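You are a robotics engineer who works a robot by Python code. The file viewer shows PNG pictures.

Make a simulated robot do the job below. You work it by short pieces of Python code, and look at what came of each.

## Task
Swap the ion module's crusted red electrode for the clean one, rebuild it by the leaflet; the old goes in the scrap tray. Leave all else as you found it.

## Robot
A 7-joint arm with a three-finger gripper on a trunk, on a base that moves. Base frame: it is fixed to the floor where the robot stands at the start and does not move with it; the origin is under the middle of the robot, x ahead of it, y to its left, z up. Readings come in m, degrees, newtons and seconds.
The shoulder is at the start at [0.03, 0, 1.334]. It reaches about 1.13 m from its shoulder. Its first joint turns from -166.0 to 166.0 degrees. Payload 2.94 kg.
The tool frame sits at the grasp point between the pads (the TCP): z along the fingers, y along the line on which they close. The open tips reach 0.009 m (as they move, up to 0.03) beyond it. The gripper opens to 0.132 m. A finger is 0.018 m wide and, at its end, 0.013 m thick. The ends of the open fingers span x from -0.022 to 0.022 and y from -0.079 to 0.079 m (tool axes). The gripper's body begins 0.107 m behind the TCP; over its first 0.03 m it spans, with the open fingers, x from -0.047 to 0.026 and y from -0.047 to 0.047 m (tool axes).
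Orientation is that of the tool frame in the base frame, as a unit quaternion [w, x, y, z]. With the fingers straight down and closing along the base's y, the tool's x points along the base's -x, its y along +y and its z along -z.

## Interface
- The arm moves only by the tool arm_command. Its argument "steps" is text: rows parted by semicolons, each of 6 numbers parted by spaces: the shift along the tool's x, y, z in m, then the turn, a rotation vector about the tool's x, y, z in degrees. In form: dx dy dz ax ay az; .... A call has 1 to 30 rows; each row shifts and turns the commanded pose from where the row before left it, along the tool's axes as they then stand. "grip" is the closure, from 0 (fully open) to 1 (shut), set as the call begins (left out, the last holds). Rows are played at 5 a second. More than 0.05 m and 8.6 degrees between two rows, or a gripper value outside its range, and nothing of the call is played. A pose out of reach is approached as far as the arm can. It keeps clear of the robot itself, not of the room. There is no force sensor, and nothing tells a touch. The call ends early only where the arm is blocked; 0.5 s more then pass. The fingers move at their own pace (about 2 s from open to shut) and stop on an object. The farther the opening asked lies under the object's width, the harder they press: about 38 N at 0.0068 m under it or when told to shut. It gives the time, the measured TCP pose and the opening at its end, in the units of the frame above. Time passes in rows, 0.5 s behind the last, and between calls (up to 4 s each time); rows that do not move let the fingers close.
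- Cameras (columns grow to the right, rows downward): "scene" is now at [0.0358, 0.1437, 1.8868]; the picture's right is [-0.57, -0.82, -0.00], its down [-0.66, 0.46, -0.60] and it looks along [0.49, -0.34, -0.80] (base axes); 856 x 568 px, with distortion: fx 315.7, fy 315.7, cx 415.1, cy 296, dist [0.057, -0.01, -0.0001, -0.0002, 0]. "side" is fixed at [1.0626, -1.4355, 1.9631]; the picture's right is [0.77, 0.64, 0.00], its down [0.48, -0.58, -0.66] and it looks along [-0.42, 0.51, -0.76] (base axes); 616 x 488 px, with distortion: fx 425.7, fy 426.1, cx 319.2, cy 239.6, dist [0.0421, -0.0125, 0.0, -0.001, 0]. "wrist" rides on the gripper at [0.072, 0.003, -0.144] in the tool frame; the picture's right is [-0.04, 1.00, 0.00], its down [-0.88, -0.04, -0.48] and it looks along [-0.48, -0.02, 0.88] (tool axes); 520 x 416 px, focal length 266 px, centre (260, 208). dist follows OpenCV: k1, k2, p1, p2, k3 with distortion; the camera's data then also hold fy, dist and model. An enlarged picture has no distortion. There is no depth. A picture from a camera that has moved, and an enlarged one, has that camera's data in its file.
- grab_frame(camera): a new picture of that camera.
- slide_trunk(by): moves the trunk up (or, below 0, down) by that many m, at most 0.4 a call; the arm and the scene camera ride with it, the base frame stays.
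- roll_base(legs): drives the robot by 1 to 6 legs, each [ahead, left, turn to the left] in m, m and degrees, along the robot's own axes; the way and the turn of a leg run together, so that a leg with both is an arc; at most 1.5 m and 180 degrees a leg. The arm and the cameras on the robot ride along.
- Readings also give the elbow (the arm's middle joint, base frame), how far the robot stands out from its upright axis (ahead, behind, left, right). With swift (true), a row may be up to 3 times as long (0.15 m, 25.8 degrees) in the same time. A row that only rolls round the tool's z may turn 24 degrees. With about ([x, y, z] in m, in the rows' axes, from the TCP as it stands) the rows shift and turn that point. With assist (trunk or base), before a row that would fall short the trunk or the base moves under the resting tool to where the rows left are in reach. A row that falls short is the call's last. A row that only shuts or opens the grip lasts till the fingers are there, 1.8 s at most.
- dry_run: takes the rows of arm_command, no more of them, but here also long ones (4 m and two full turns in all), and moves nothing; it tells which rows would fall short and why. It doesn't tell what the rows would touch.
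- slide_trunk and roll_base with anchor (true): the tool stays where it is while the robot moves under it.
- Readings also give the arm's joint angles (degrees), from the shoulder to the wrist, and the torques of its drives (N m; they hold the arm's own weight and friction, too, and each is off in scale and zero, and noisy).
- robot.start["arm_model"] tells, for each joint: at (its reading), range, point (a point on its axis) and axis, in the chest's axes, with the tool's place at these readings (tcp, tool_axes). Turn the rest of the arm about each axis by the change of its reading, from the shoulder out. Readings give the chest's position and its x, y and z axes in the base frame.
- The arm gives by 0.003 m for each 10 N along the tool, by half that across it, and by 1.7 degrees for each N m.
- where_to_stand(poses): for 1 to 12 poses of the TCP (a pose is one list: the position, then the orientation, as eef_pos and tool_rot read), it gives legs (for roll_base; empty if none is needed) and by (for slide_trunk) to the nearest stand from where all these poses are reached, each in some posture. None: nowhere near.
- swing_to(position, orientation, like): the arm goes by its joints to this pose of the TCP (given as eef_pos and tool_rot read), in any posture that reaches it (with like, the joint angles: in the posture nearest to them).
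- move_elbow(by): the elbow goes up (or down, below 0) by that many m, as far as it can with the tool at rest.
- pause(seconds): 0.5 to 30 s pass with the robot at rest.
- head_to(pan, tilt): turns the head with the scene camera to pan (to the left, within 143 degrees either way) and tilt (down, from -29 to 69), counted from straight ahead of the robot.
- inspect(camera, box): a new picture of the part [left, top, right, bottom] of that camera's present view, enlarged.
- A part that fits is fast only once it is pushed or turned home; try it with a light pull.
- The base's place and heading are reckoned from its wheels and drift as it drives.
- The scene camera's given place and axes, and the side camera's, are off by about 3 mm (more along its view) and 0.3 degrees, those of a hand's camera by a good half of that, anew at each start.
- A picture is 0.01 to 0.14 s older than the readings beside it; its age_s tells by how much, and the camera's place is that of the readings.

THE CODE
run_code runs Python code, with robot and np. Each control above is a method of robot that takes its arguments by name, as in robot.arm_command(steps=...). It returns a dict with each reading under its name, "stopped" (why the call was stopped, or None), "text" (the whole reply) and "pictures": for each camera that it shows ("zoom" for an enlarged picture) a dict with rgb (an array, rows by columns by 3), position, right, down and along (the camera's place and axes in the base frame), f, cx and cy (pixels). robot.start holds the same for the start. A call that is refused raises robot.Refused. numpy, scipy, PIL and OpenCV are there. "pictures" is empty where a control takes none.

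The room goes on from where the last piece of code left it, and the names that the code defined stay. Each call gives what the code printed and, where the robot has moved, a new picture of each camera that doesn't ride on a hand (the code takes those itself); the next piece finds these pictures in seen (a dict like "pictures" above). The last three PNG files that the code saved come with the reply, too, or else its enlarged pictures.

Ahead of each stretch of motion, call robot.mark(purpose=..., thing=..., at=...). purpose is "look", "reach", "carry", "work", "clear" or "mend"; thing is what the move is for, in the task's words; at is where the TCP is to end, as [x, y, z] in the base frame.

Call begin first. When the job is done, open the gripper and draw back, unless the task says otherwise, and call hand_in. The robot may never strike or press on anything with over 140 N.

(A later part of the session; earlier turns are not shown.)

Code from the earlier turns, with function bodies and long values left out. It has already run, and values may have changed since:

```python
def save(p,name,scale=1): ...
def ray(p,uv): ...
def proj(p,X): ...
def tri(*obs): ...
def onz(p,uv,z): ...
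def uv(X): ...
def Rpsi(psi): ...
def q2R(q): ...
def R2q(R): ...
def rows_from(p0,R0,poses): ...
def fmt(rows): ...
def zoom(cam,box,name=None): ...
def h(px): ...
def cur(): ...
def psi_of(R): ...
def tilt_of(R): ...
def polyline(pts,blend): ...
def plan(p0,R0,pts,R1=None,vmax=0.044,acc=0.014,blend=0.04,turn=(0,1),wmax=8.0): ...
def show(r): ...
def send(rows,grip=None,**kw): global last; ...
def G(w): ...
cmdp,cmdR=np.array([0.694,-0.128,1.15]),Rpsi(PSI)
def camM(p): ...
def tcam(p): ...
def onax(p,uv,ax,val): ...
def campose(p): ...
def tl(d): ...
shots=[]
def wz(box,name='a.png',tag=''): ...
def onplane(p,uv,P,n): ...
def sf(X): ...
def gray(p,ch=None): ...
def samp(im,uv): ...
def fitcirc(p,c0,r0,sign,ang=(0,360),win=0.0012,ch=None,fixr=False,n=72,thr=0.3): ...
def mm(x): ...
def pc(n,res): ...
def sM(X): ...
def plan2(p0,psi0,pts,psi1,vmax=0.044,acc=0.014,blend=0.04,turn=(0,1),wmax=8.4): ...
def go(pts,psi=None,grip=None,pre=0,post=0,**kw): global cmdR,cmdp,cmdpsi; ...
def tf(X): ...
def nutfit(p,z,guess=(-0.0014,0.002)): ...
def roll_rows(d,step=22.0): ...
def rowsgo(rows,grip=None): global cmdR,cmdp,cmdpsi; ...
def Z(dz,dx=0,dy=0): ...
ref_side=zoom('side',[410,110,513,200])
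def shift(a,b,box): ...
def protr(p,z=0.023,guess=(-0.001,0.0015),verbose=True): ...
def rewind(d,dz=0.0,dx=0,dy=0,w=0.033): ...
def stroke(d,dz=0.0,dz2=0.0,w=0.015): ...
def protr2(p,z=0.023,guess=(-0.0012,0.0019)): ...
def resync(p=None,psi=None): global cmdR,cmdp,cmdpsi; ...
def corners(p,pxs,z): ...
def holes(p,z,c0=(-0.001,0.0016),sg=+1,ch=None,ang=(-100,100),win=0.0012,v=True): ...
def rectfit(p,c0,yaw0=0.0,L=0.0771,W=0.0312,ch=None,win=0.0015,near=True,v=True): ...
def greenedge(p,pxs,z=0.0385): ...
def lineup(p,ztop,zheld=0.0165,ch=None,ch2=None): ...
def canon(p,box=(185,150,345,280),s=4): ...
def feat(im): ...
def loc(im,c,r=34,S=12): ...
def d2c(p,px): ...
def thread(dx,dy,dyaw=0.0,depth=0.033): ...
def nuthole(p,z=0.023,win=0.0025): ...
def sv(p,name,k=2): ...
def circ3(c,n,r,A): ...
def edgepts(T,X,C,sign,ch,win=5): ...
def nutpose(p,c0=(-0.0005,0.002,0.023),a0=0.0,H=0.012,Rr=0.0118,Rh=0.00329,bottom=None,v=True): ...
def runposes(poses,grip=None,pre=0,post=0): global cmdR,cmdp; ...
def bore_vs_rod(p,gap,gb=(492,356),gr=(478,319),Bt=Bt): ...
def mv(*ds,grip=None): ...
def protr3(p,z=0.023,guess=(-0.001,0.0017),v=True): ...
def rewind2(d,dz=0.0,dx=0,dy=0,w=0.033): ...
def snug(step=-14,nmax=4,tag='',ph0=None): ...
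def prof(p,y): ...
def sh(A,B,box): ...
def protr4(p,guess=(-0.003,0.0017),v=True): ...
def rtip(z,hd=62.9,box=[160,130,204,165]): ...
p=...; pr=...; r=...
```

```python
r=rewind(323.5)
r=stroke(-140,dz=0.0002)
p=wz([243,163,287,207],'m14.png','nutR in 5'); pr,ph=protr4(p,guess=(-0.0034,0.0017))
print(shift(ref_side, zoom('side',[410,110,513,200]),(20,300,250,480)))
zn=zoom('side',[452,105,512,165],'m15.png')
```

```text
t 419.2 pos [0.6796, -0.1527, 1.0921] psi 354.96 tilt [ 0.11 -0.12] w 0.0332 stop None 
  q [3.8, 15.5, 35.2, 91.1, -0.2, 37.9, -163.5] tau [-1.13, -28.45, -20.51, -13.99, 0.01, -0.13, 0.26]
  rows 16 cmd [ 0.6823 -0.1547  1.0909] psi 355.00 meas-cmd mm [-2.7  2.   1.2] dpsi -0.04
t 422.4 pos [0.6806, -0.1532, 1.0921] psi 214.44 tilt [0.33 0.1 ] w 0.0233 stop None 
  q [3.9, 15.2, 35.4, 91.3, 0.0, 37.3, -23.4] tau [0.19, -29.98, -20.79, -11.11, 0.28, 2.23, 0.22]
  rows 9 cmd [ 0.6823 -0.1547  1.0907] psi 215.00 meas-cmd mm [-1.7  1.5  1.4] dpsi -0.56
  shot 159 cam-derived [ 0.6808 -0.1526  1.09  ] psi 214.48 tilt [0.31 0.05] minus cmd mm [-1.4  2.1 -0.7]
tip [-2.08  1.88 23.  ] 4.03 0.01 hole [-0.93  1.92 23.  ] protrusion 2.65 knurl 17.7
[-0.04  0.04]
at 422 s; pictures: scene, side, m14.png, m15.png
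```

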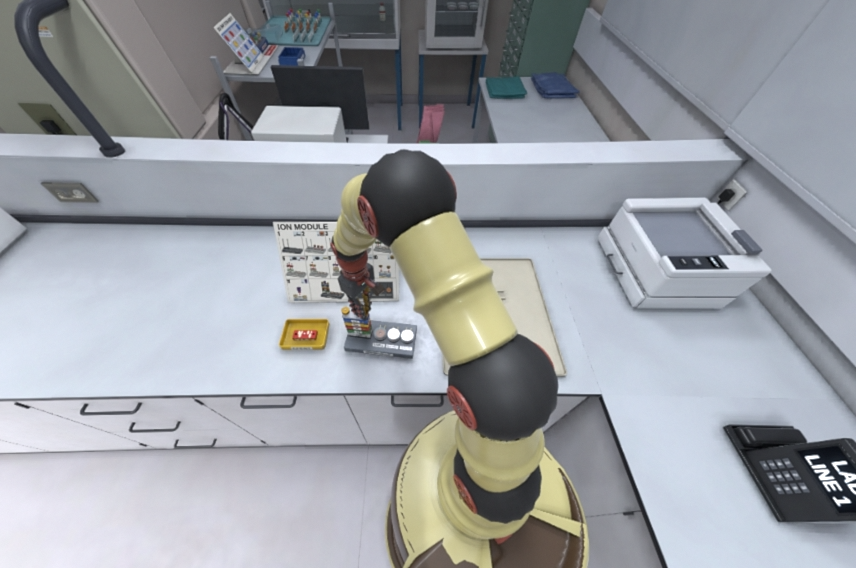

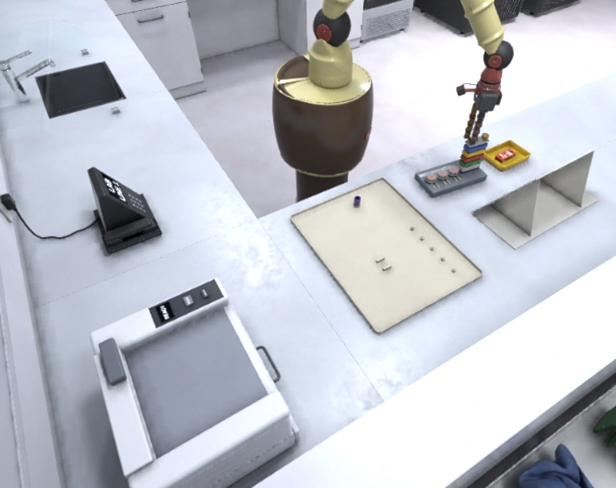

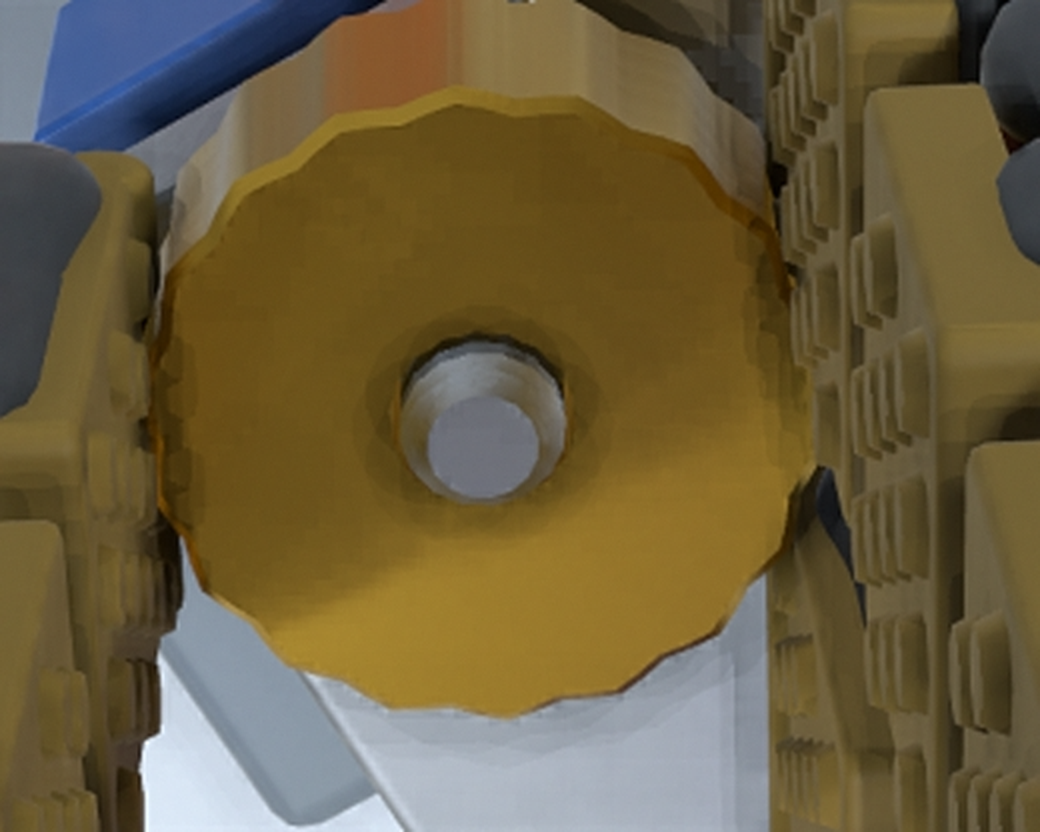

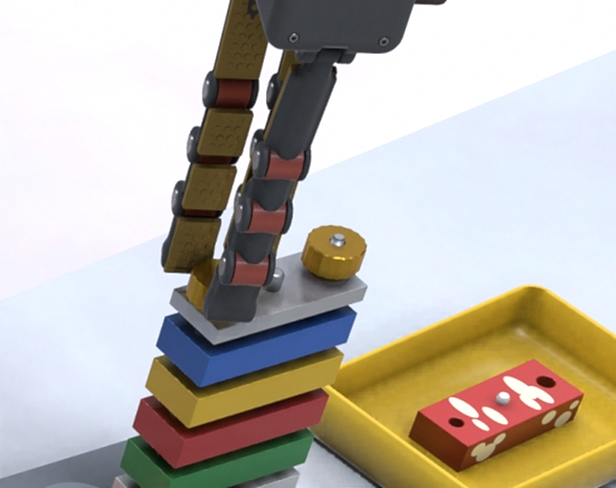

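```python
def snug(step=-18,nmax=4,tag='',ph0=None,guess=(-0.0028,0.0018)):
    for k in range(nmax):
        r=rowsgo([np.array([0,0,0,0,0,-step/2])]*2)
        p=wz([243,163,287,207],'m16.png',tag+' snug %d'%k); pr,ph=protr4(p,guess=guess)
        s=shift(ref_side, zoom('side',[410,110,513,200]),(20,300,250,480))
        slip=(ph-ph0+10)%20-10; print('  >> slip %.1f'%slip,'module',s,'tau7',r['joint torques'][6])
        if abs(slip)>2.0 or np.abs(s).max()>0.6 or r['stopped'] or abs(r['joint torques'][6]-0.2)>0.3: break
    return ph
ph=snug(step=-17,nmax=4,tag='nutR',ph0=17.7)
zn=zoom('side',[452,105,512,165],'m17.png')
```

```text
t 423.3 pos [0.6776, -0.1537, 1.0916] psi 198.19 tilt [0.34 0.05] w 0.0233 stop None 
  q [3.9, 15.2, 35.4, 91.3, 0.2, 37.6, -7.3] tau [-0.49, -29.22, -21.79, -15.67, 0.58, -0.75, 0.73]
  rows 2 cmd [ 0.6823 -0.1547  1.0907] psi 198.00 meas-cmd mm [-4.7  1.   0.9] dpsi 0.19
  shot 160 cam-derived [ 0.6772 -0.1526  1.0917] psi 198.18 tilt [0.16 0.09] minus cmd mm [-5.   2.2  1. ]
tip [ 0.53  2.04 23.  ] 4.03 0.18 hole [ 3.1   2.29 23.  ] protrusion 5.92 knurl 16.6
  >> slip -1.1 module [-0.04  0.03] tau7 0.73
at 423 s; pictures: scene, side, m16.png, m17.png
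```

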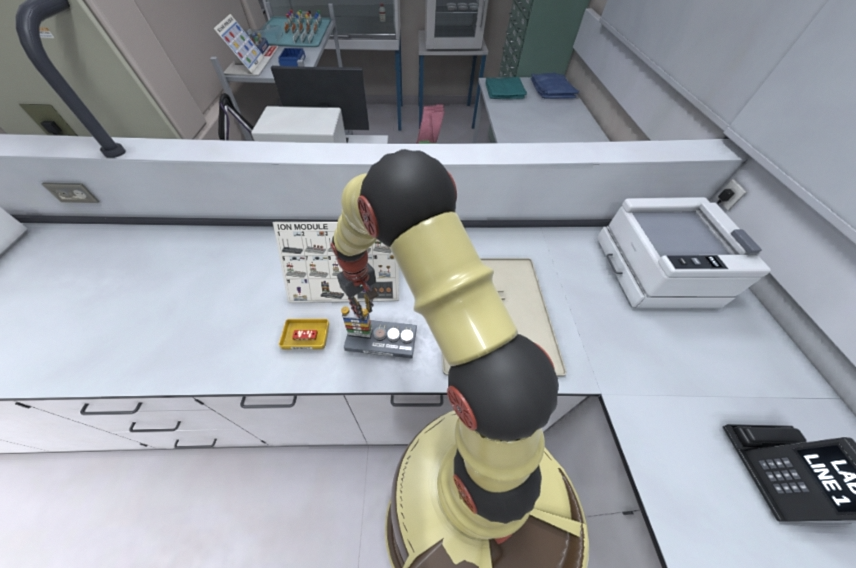

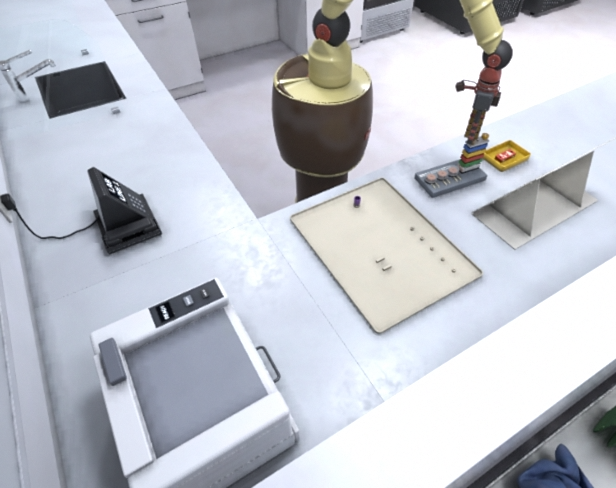

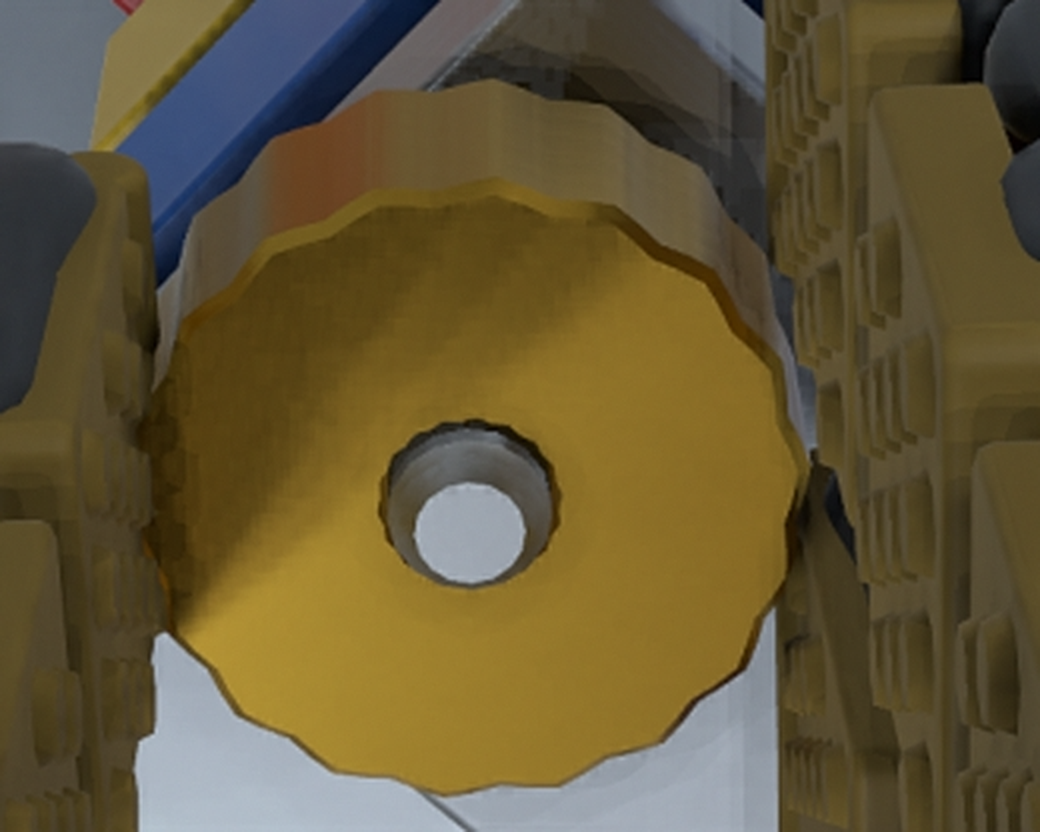

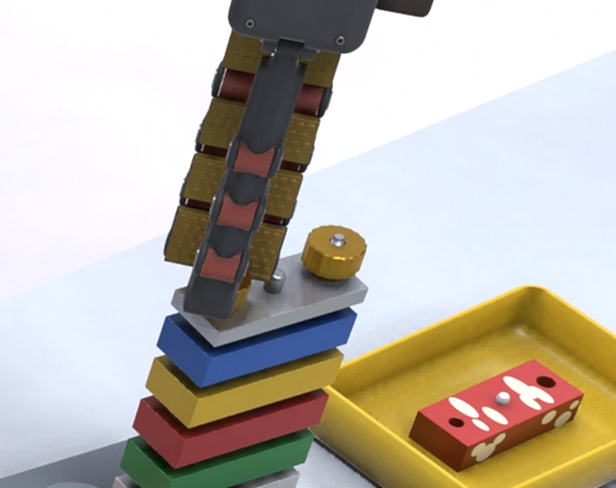

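```python
protr4(shots[160][1],guess=(-0.0058,0.0015))
robot.mark(purpose='clear',thing='right thumb nut',at=[0.6823,-0.1547,1.113])
r=send([Z(0)],grip=G(0.035))
p=wz([243,163,287,207],'m18.png','nutR released'); protr4(p,guess=(-0.003,0.0017))
tgt=np.array([0.7097,-0.1016,1.0907])
robot.mark(purpose='reach',thing='left thumb nut',at=[float(x) for x in tgt])
r=go([[0.6823,-0.1547,1.118],[0.7097,-0.1016,1.118],tgt],235.0,acc=0.004,vmax=0.014,blend=0.01,turn=(0.1,0.9))
p=wz([243,163,287,207],'m19.png','at nutL again'); pr,ph=protr4(p,guess=(-0.003,0.0017))
```

```text
tip [-5.48  1.29 23.  ] 4.01 0.01 hole [-4.28  1.33 23.  ] protrusion 2.77 knurl 6.4
t 424.2 pos [0.6797, -0.1531, 1.0922] psi 197.36 tilt [-0.03  0.23] w 0.0352 stop None 
  q [4.0, 15.5, 35.2, 90.9, 0.3, 38.1, -6.5] tau [0.18, -29.36, -20.44, -14.43, 0.16, -0.54, 0.31]
  shot 161 cam-derived [ 0.679  -0.1524  1.0922] psi 197.30 tilt [-0.04  0.2 ] minus cmd mm [-3.2  2.4  1.5]
tip [-3.62  0.91 23.  ] 4.0 0.01 hole [-2.47  0.95 23.  ] protrusion 2.63 knurl 6.5
t 426.9 pos [0.7073, -0.0991, 1.0917] psi 234.41 tilt [ 0.21 -0.41] w 0.0352 stop None 
  q [-0.9, 20.3, 33.2, 85.2, -0.5, 40.8, -38.2] tau [-0.88, -32.5, -21.79, -14.52, 0.16, -0.04, 0.33]
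  rows 11 cmd [ 0.7097 -0.1016  1.0907] psi 235.00 meas-cmd mm [-2.4  2.5  1. ]
  shot 162 cam-derived [ 0.7058 -0.0996  1.0907] psi 234.47 tilt [ 0.17 -0.4 ] minus cmd mm [-3.9  2.   0. ]
tip [-2.39  1.9  23.  ] 4.02 0.01 hole [-1.28  1.95 23.  ] protrusion 2.57 knurl 5.6
at 427 s; pictures: scene, side, m18.png, m19.png
```

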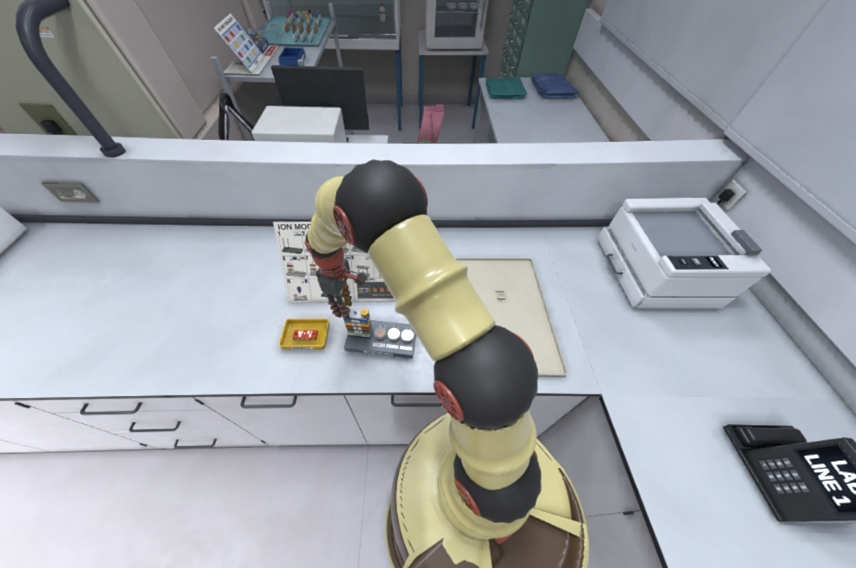

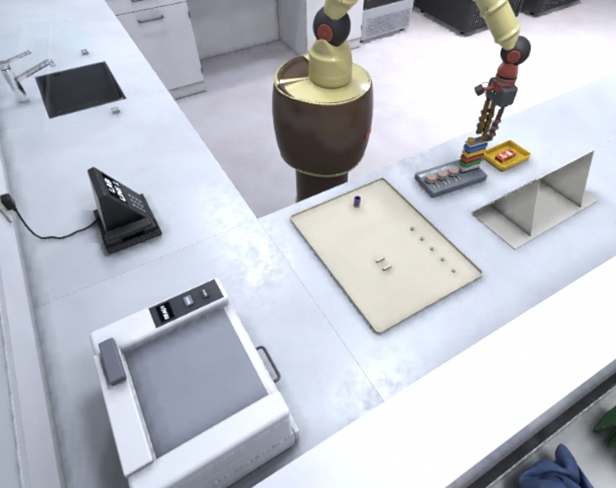

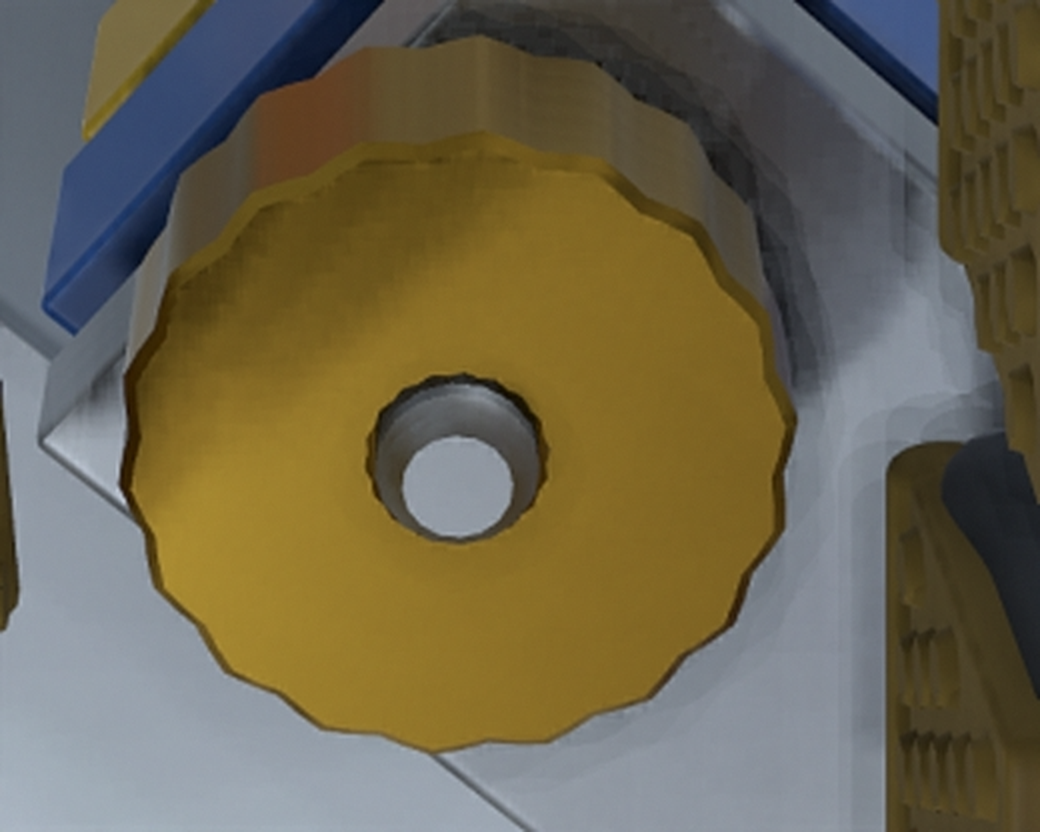

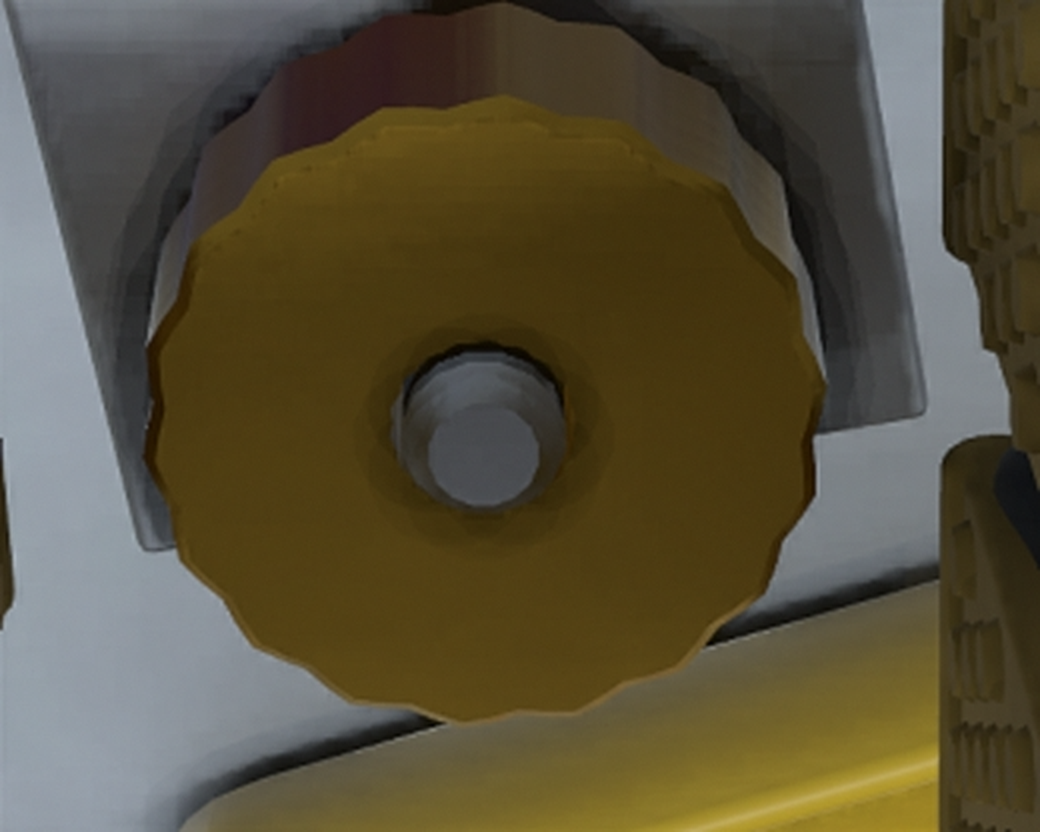

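```python
robot.mark(purpose='work',thing='left thumb nut',at=[0.7097,-0.1016,1.0907])
r=rowsgo([Z(0),Z(0),np.array([0,0,0,0,0,7.]),np.array([0,0,0,0,0,7.])],grip=G(0.015))
p=wz([243,163,287,207],'m20.png','nutL snug'); pr,ph=protr4(p,guess=(-0.0042,0.0017))
print(shift(ref_side, zoom('side',[410,110,513,200]),(20,300,250,480)))
```

```text
t 428.9 pos [0.7075, -0.0988, 1.0919] psi 220.96 tilt [ 0.08 -0.21] w 0.0231 stop None 
  q [-0.8, 20.4, 33.1, 85.1, -0.3, 41.0, -24.9] tau [0.3, -32.32, -22.8, -16.88, 0.26, -0.26, 0.4]
  rows 4 cmd [ 0.7097 -0.1016  1.0907] psi 221.00 meas-cmd mm [-2.2  2.8  1.2] dpsi -0.04
  shot 163 cam-derived [ 0.7071 -0.0983  1.0922] psi 220.97 tilt [ 0.03 -0.3 ] minus cmd mm [-2.6  3.3  1.5]
tip [-2.67  1.28 23.  ] 4.02 0.01 hole [-1.53  1.32 23.  ] protrusion 2.64 knurl 2.2
[-0.05  0.07]
at 429 s; pictures: scene, side, m20.png
```

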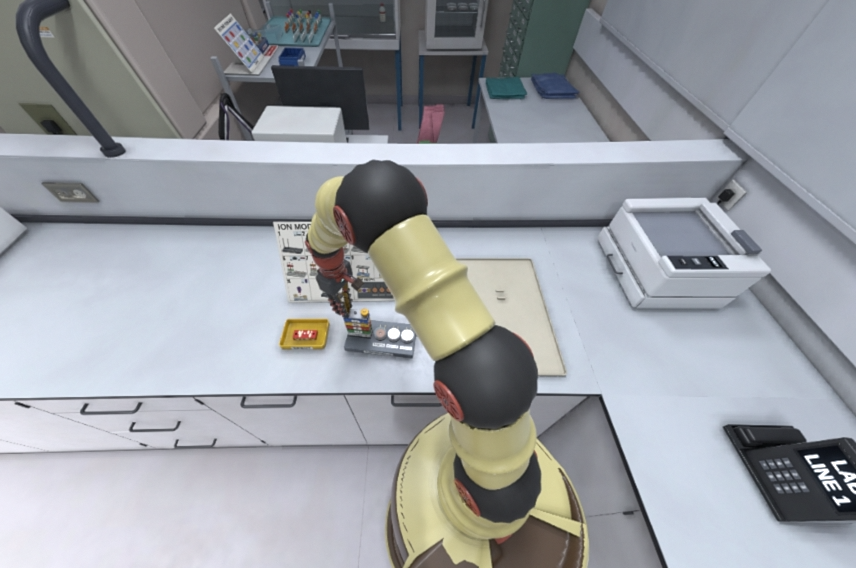

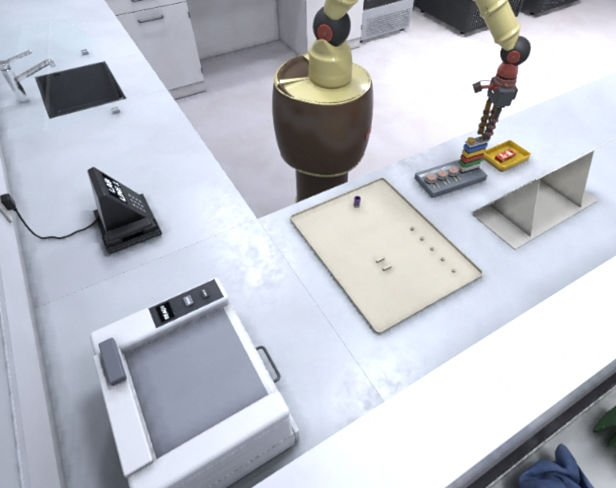

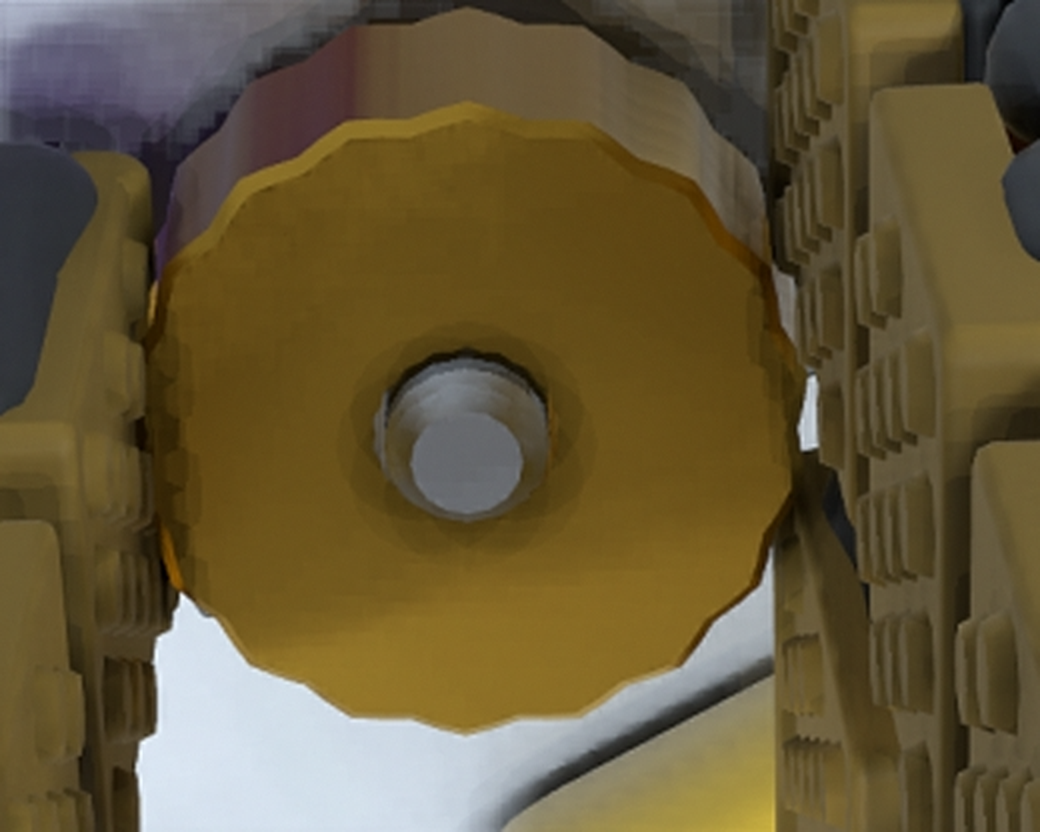

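```python
r=rowsgo([np.array([0,0,0,0,0,6.]),np.array([0,0,0,0,0,6.])])
p=wz([243,163,287,207],'m21.png','nutL snug 2'); pr,ph=protr4(p,guess=(-0.0048,0.0015))
print(shift(ref_side, zoom('side',[410,110,513,200]),(20,300,250,480)))
```

```text
t 429.6 pos [0.7076, -0.0988, 1.0919] psi 209.54 tilt [-0.02 -0.36] w 0.0231 stop None 
  q [-0.9, 20.4, 33.1, 85.1, -0.4, 41.1, -13.3] tau [0.05, -33.2, -21.96, -13.49, 0.55, 0.56, 0.43]
  rows 2 cmd [ 0.7097 -0.1016  1.0907] psi 209.00 meas-cmd mm [-2.1  2.8  1.2] dpsi 0.54
  shot 164 cam-derived [ 0.7073 -0.0971  1.0919] psi 209.46 tilt [-0.1  -0.35] minus cmd mm [-2.4  4.5  1.2]
tip [-2.66  1.27 23.  ] 4.03 0.01 hole [-1.51  1.32 23.  ] protrusion 2.64 knurl 1.7
[-0.08  0.05]
at 430 s; pictures: scene, side, m21.png
```

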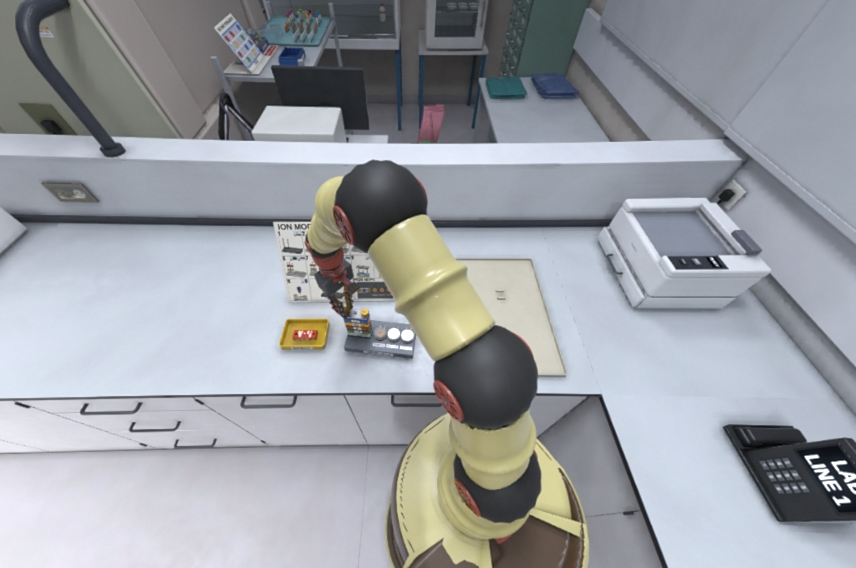

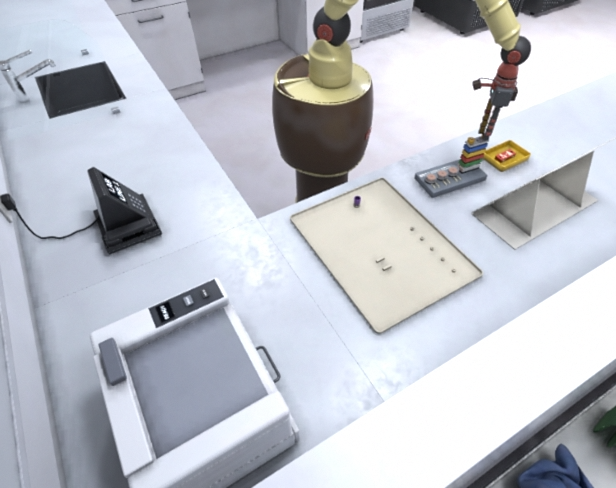

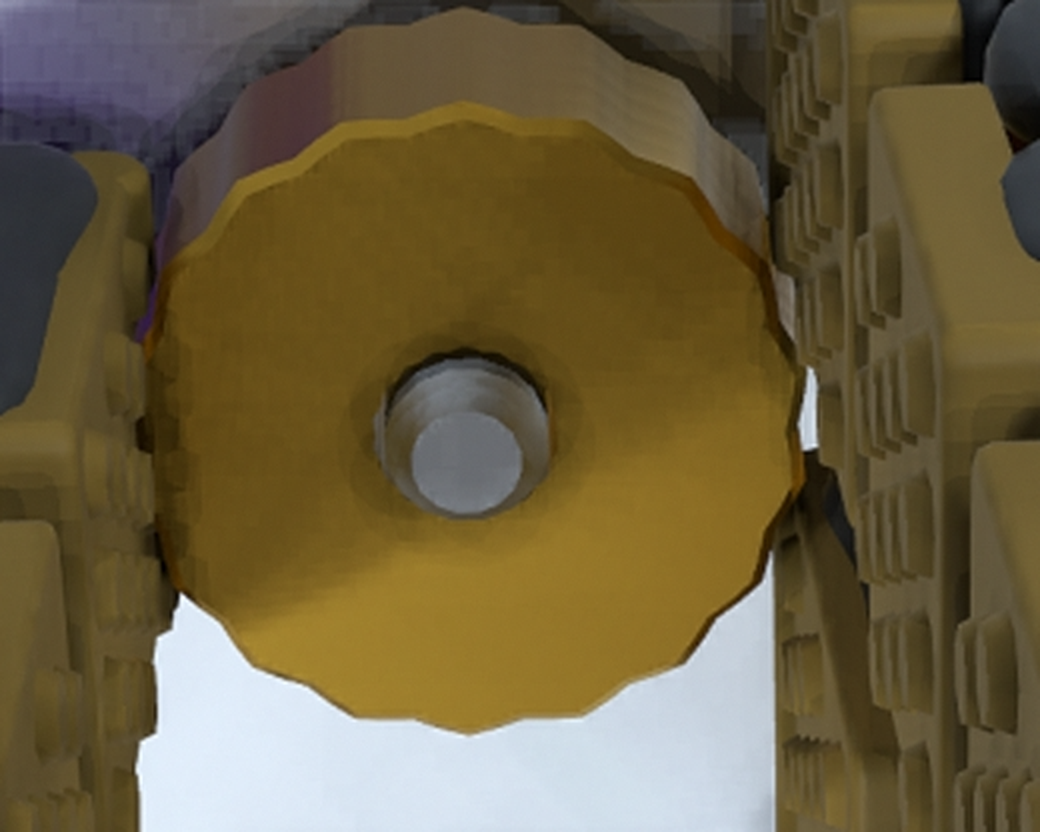

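```python
for k in range(3):
    r=rowsgo([np.array([0,0,0,0,0,6.]),np.array([0,0,0,0,0,6.])])
    p=wz([243,163,287,207],'m22.png','nutL snug 3'); pr,ph=protr4(p,guess=(-0.0048,0.0015))
    s=shift(ref_side, zoom('side',[410,110,513,200]),(20,300,250,480)); print(s)
    if abs((ph-1.7+10)%20-10)>2 or r['joint torques'][6]>0.62 or np.abs(s).max()>0.6 or r['stopped']: break
```

```text
t 430.2 pos [0.7069, -0.1005, 1.0908] psi 197.61 tilt [ 0.28 -0.3 ] w 0.0231 stop None 
  q [-0.9, 20.1, 33.3, 85.3, -0.5, 40.7, -1.2] tau [-0.22, -31.77, -19.54, -11.48, 0.49, 1.05, 0.65]
  rows 2 cmd [ 0.7097 -0.1016  1.0907] psi 197.00 meas-cmd mm [-2.8  1.1  0.1] dpsi 0.61
  shot 165 cam-derived [ 0.7063 -0.0979  1.0917] psi 197.45 tilt [ 0.13 -0.29] minus cmd mm [-3.4  3.7  1. ]
tip [-2.33  1.96 23.  ] 4.02 0.01 hole [-1.17  1.98 23.  ] protrusion 2.67 knurl 11.8
[-0.06  0.02]
at 430 s; pictures: scene, side, m22.png
```

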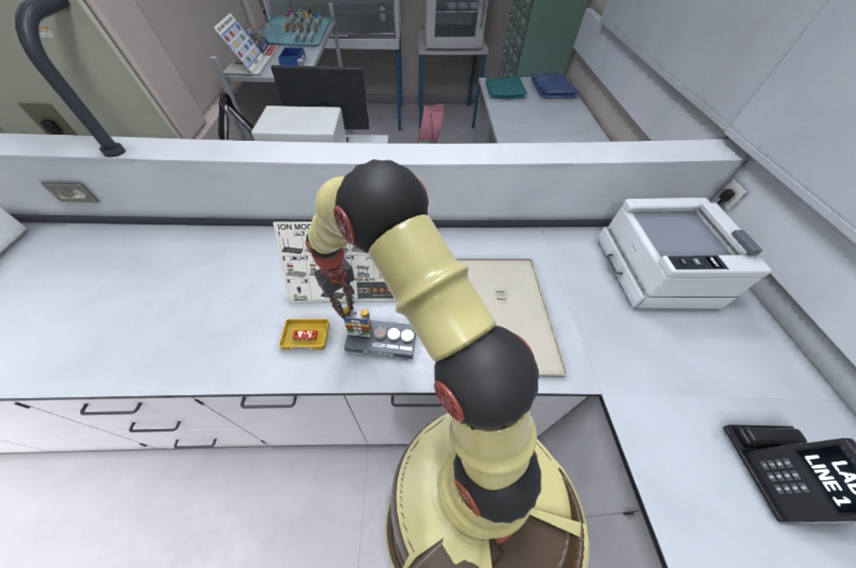

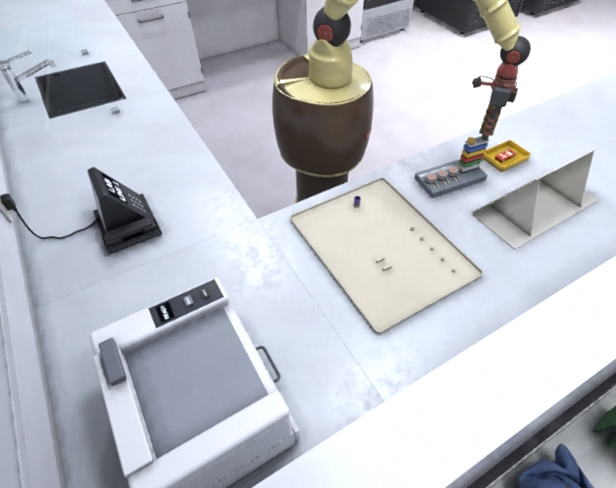

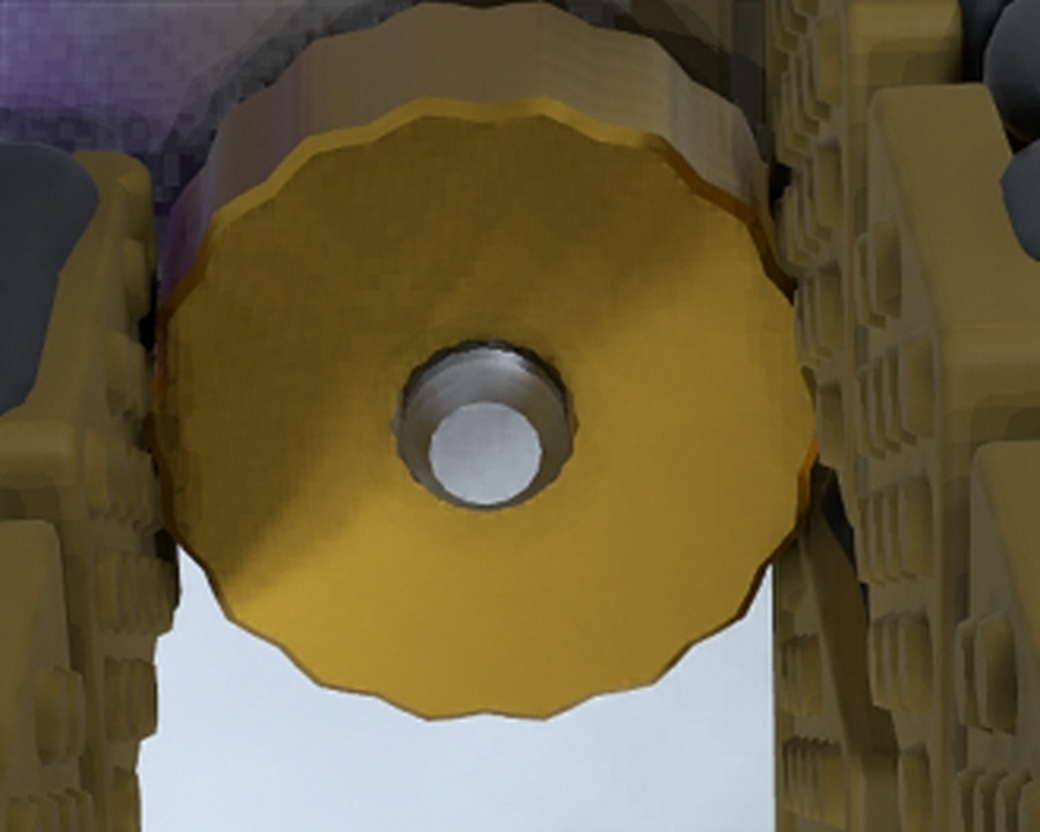

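```python
robot.mark(purpose='clear',thing='left thumb nut',at=[0.7097,-0.1016,1.125])
r=send([Z(0)],grip=G(0.040))
tgt=np.array([0.4790,-0.5242,0.9510])
robot.mark(purpose='reach',thing='purple cup',at=[float(x) for x in tgt])
r=go([[0.7097,-0.1016,1.135],[0.62,-0.26,1.125],[0.4790,-0.5242,1.03],tgt],215.0,acc=0.007,vmax=0.04,turn=(0.04,0.9),blend=0.03)
sv(shots[6][1],'r6.png')
p=wz([190,120,340,240],'c0.png','at cup')
zs3=zoom('scene',[335,298,385,343],'c1.png')
```

```text
t 431.2 pos [0.7059, -0.0993, 1.0909] psi 196.80 tilt [-0.1  -0.13] w 0.04 stop None 
  q [-0.8, 20.4, 33.1, 85.1, -0.1, 41.2, -1.0] tau [0.23, -32.55, -22.65, -14.9, 0.21, 0.3, 0.1]
t 436.2 pos [0.4745, -0.5213, 0.9512] psi 214.91 tilt [0. 0.] w 0.04 stop None 
  q [52.6, 15.4, 49.2, 101.0, 0.0, 14.3, -72.5] tau [-0.41, -26.98, -17.13, -7.26, 0.02, 0.15, 0.1]
  rows 20 cmd [ 0.479  -0.5242  0.951 ] psi 215.00 meas-cmd mm [-4.5  2.9  0.2]
  shot 166 cam-derived [ 0.4742 -0.5195  0.9519] psi 214.96 tilt [-0.18 -0.08] minus cmd mm [-4.8  4.7  0.9]
at 436 s; pictures: scene, side, r6.png, c0.png, c1.png
```

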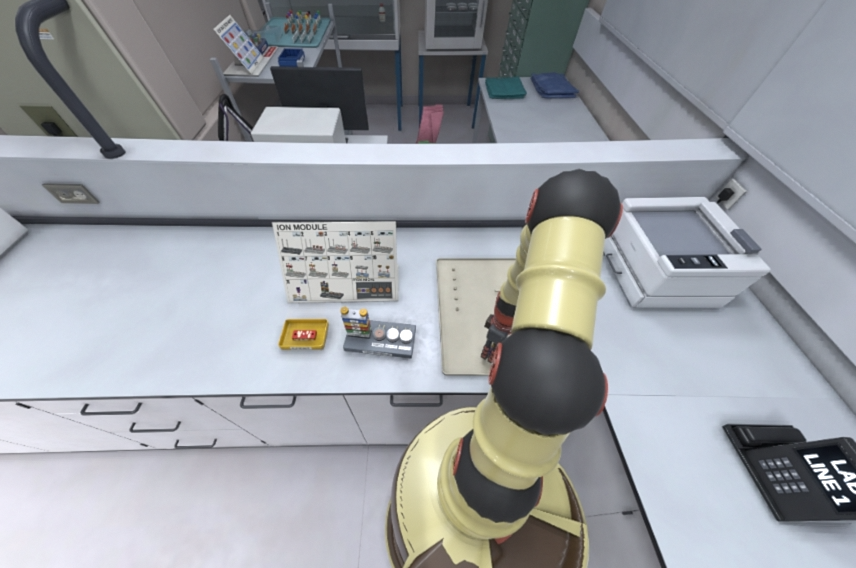

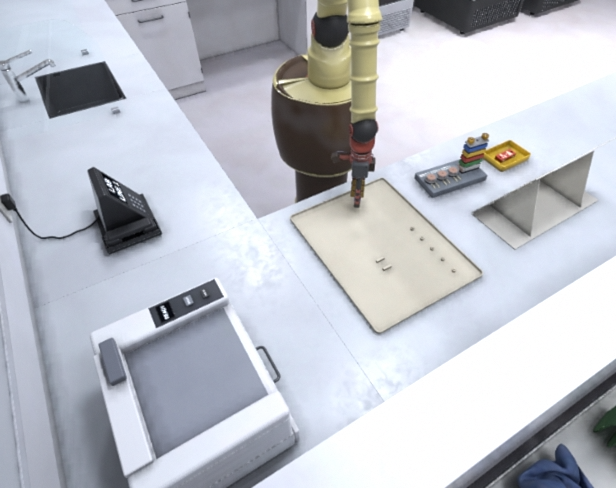

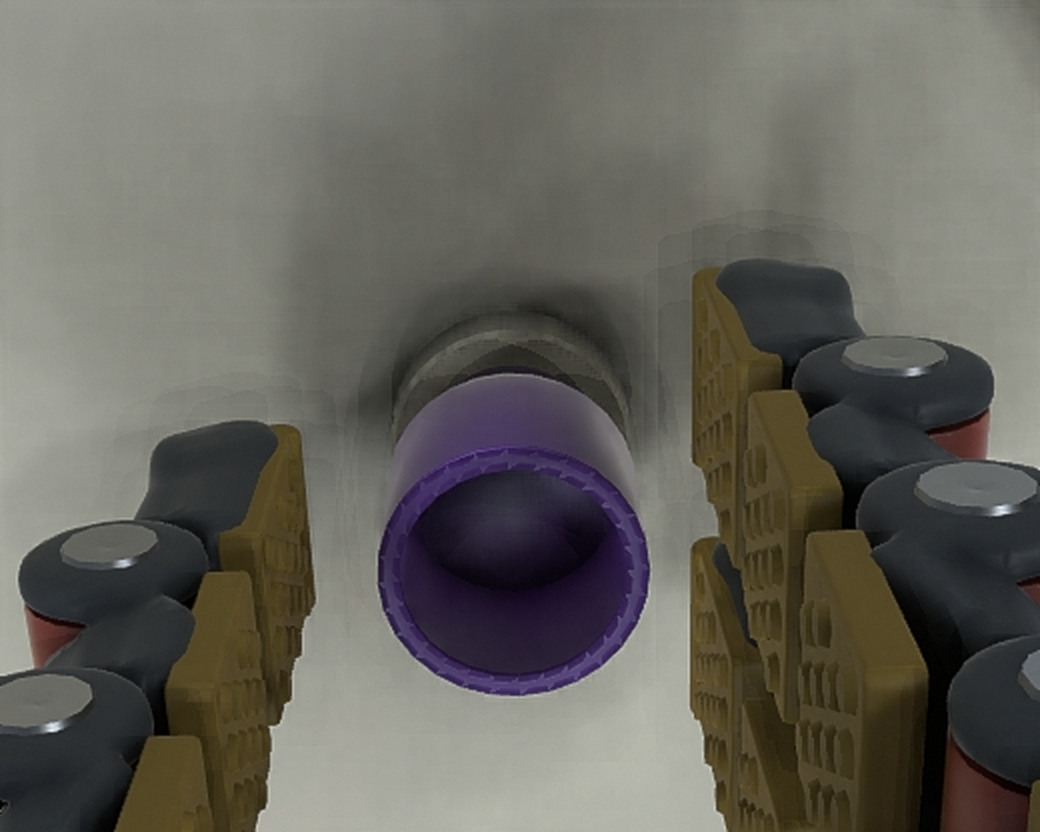

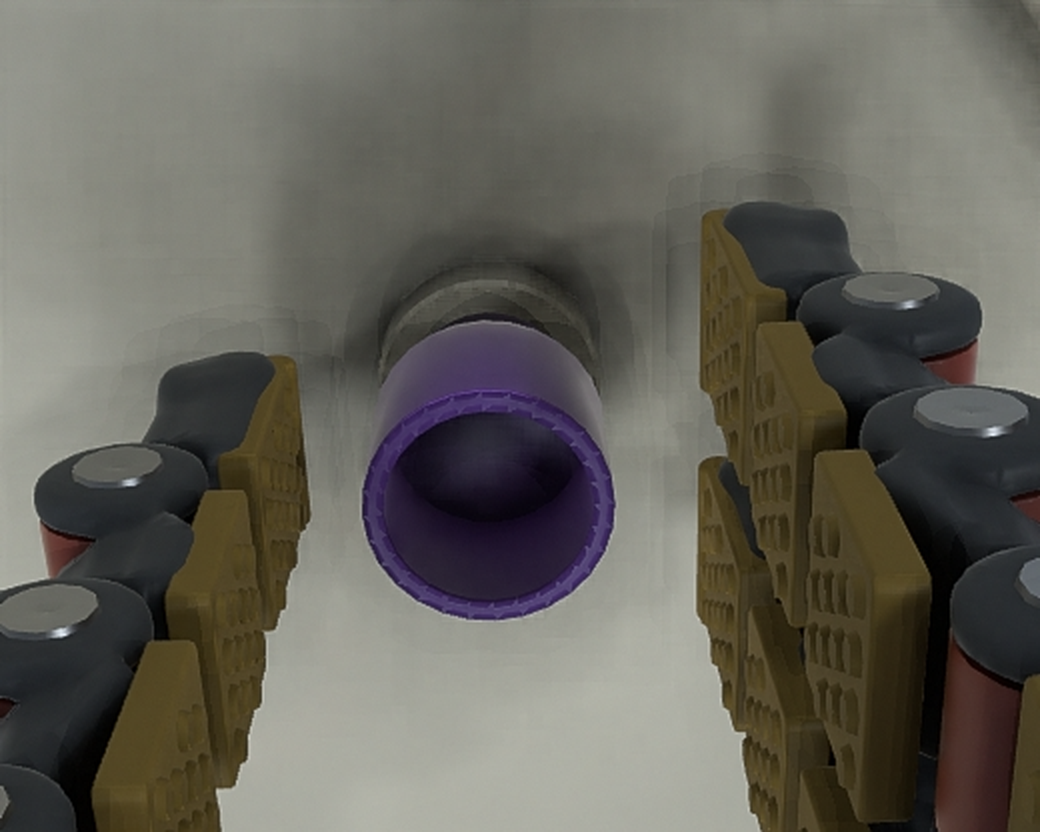

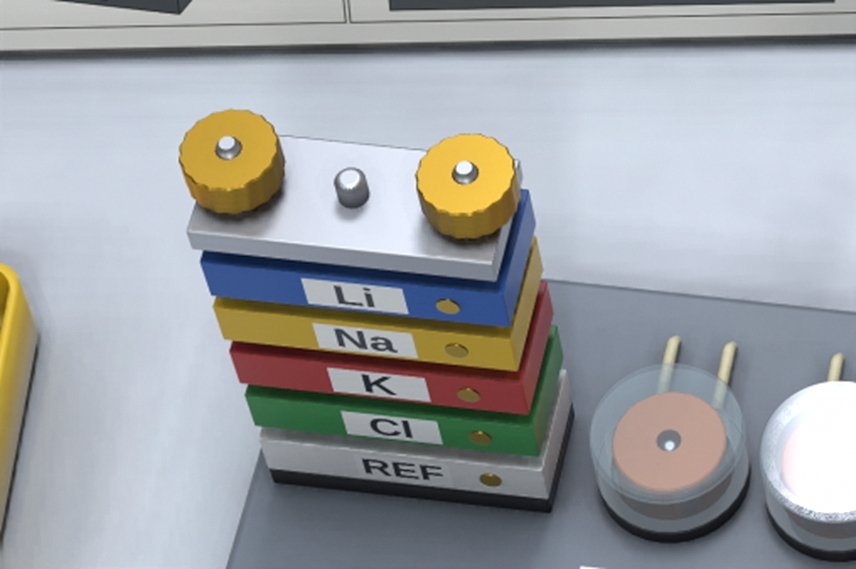

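```python
def cuprim(p,z=0.012,c0=(-0.001,0.0015)):
    T=tcam(p)
    a=fitcirc(T,[c0[0],c0[1],z],0.0112,-1,win=0.002,ang=(110,250),ch=(0,-1,1),fixr=True)
    a=fitcirc(T,a[0],0.0112,-1,win=0.0007,ang=(90,270),ch=(0,-1,1)); pc('cup rim outer',a)
    b=fitcirc(T,a[0],0.0095,+1,win=0.0008,ch=(0,0,1)); pc('cup rim inner',b); return b[0]
for i in (1,2,3,4,5,6,166):
    print(i,shots[i][0]); cuprim(shots[i][1],c0=(-0.001,0.0015) if i<100 else (-0.002,0.0005))
sv(shots[3][1],'r3.png'); sv(shots[2][1],'r2.png')
```

```text
1 cup open
cup rim outer c [-1.15  2.   12.  ] dia 23.18 res 0.04
cup rim inner c [-0.92  1.98 12.  ] dia 19.66 res 0.05
2 cup closed
cup rim outer c [-1.33  2.15 12.  ] dia 23.23 res 0.04
cup rim inner c [-1.1   2.15 12.  ] dia 19.61 res 0.07
3 cup lifted
cup rim outer c [-1.27  2.17 12.  ] dia 23.28 res 0.03
cup rim inner c [-1.1   2.22 12.  ] dia 19.61 res 0.07
4 above ring
cup rim outer c [-1.15  2.19 12.  ] dia 23.46 res 0.05
cup rim inner c [-1.1   2.49 12.  ] dia 20.0 res 0.11
5 in ring
cup rim outer c [-1.16  2.17 12.  ] dia 23.45 res 0.05
cup rim inner c [-1.21  2.5  12.  ] dia 20.09 res 0.11
6 cup released
cup rim outer c [-0.4   2.56 12.  ] dia 23.1 res 0.04
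cup rim inner c [-0.43  2.63 12.  ] dia 19.5 res 0.09
166 at cup
cup rim outer c [-1.96  0.09 12.  ] dia 23.51 res 0.03
cup rim inner c [-2.03  0.17 12.  ] dia 19.86 res 0.09
at 436 s; pictures: r3.png, r2.png
```

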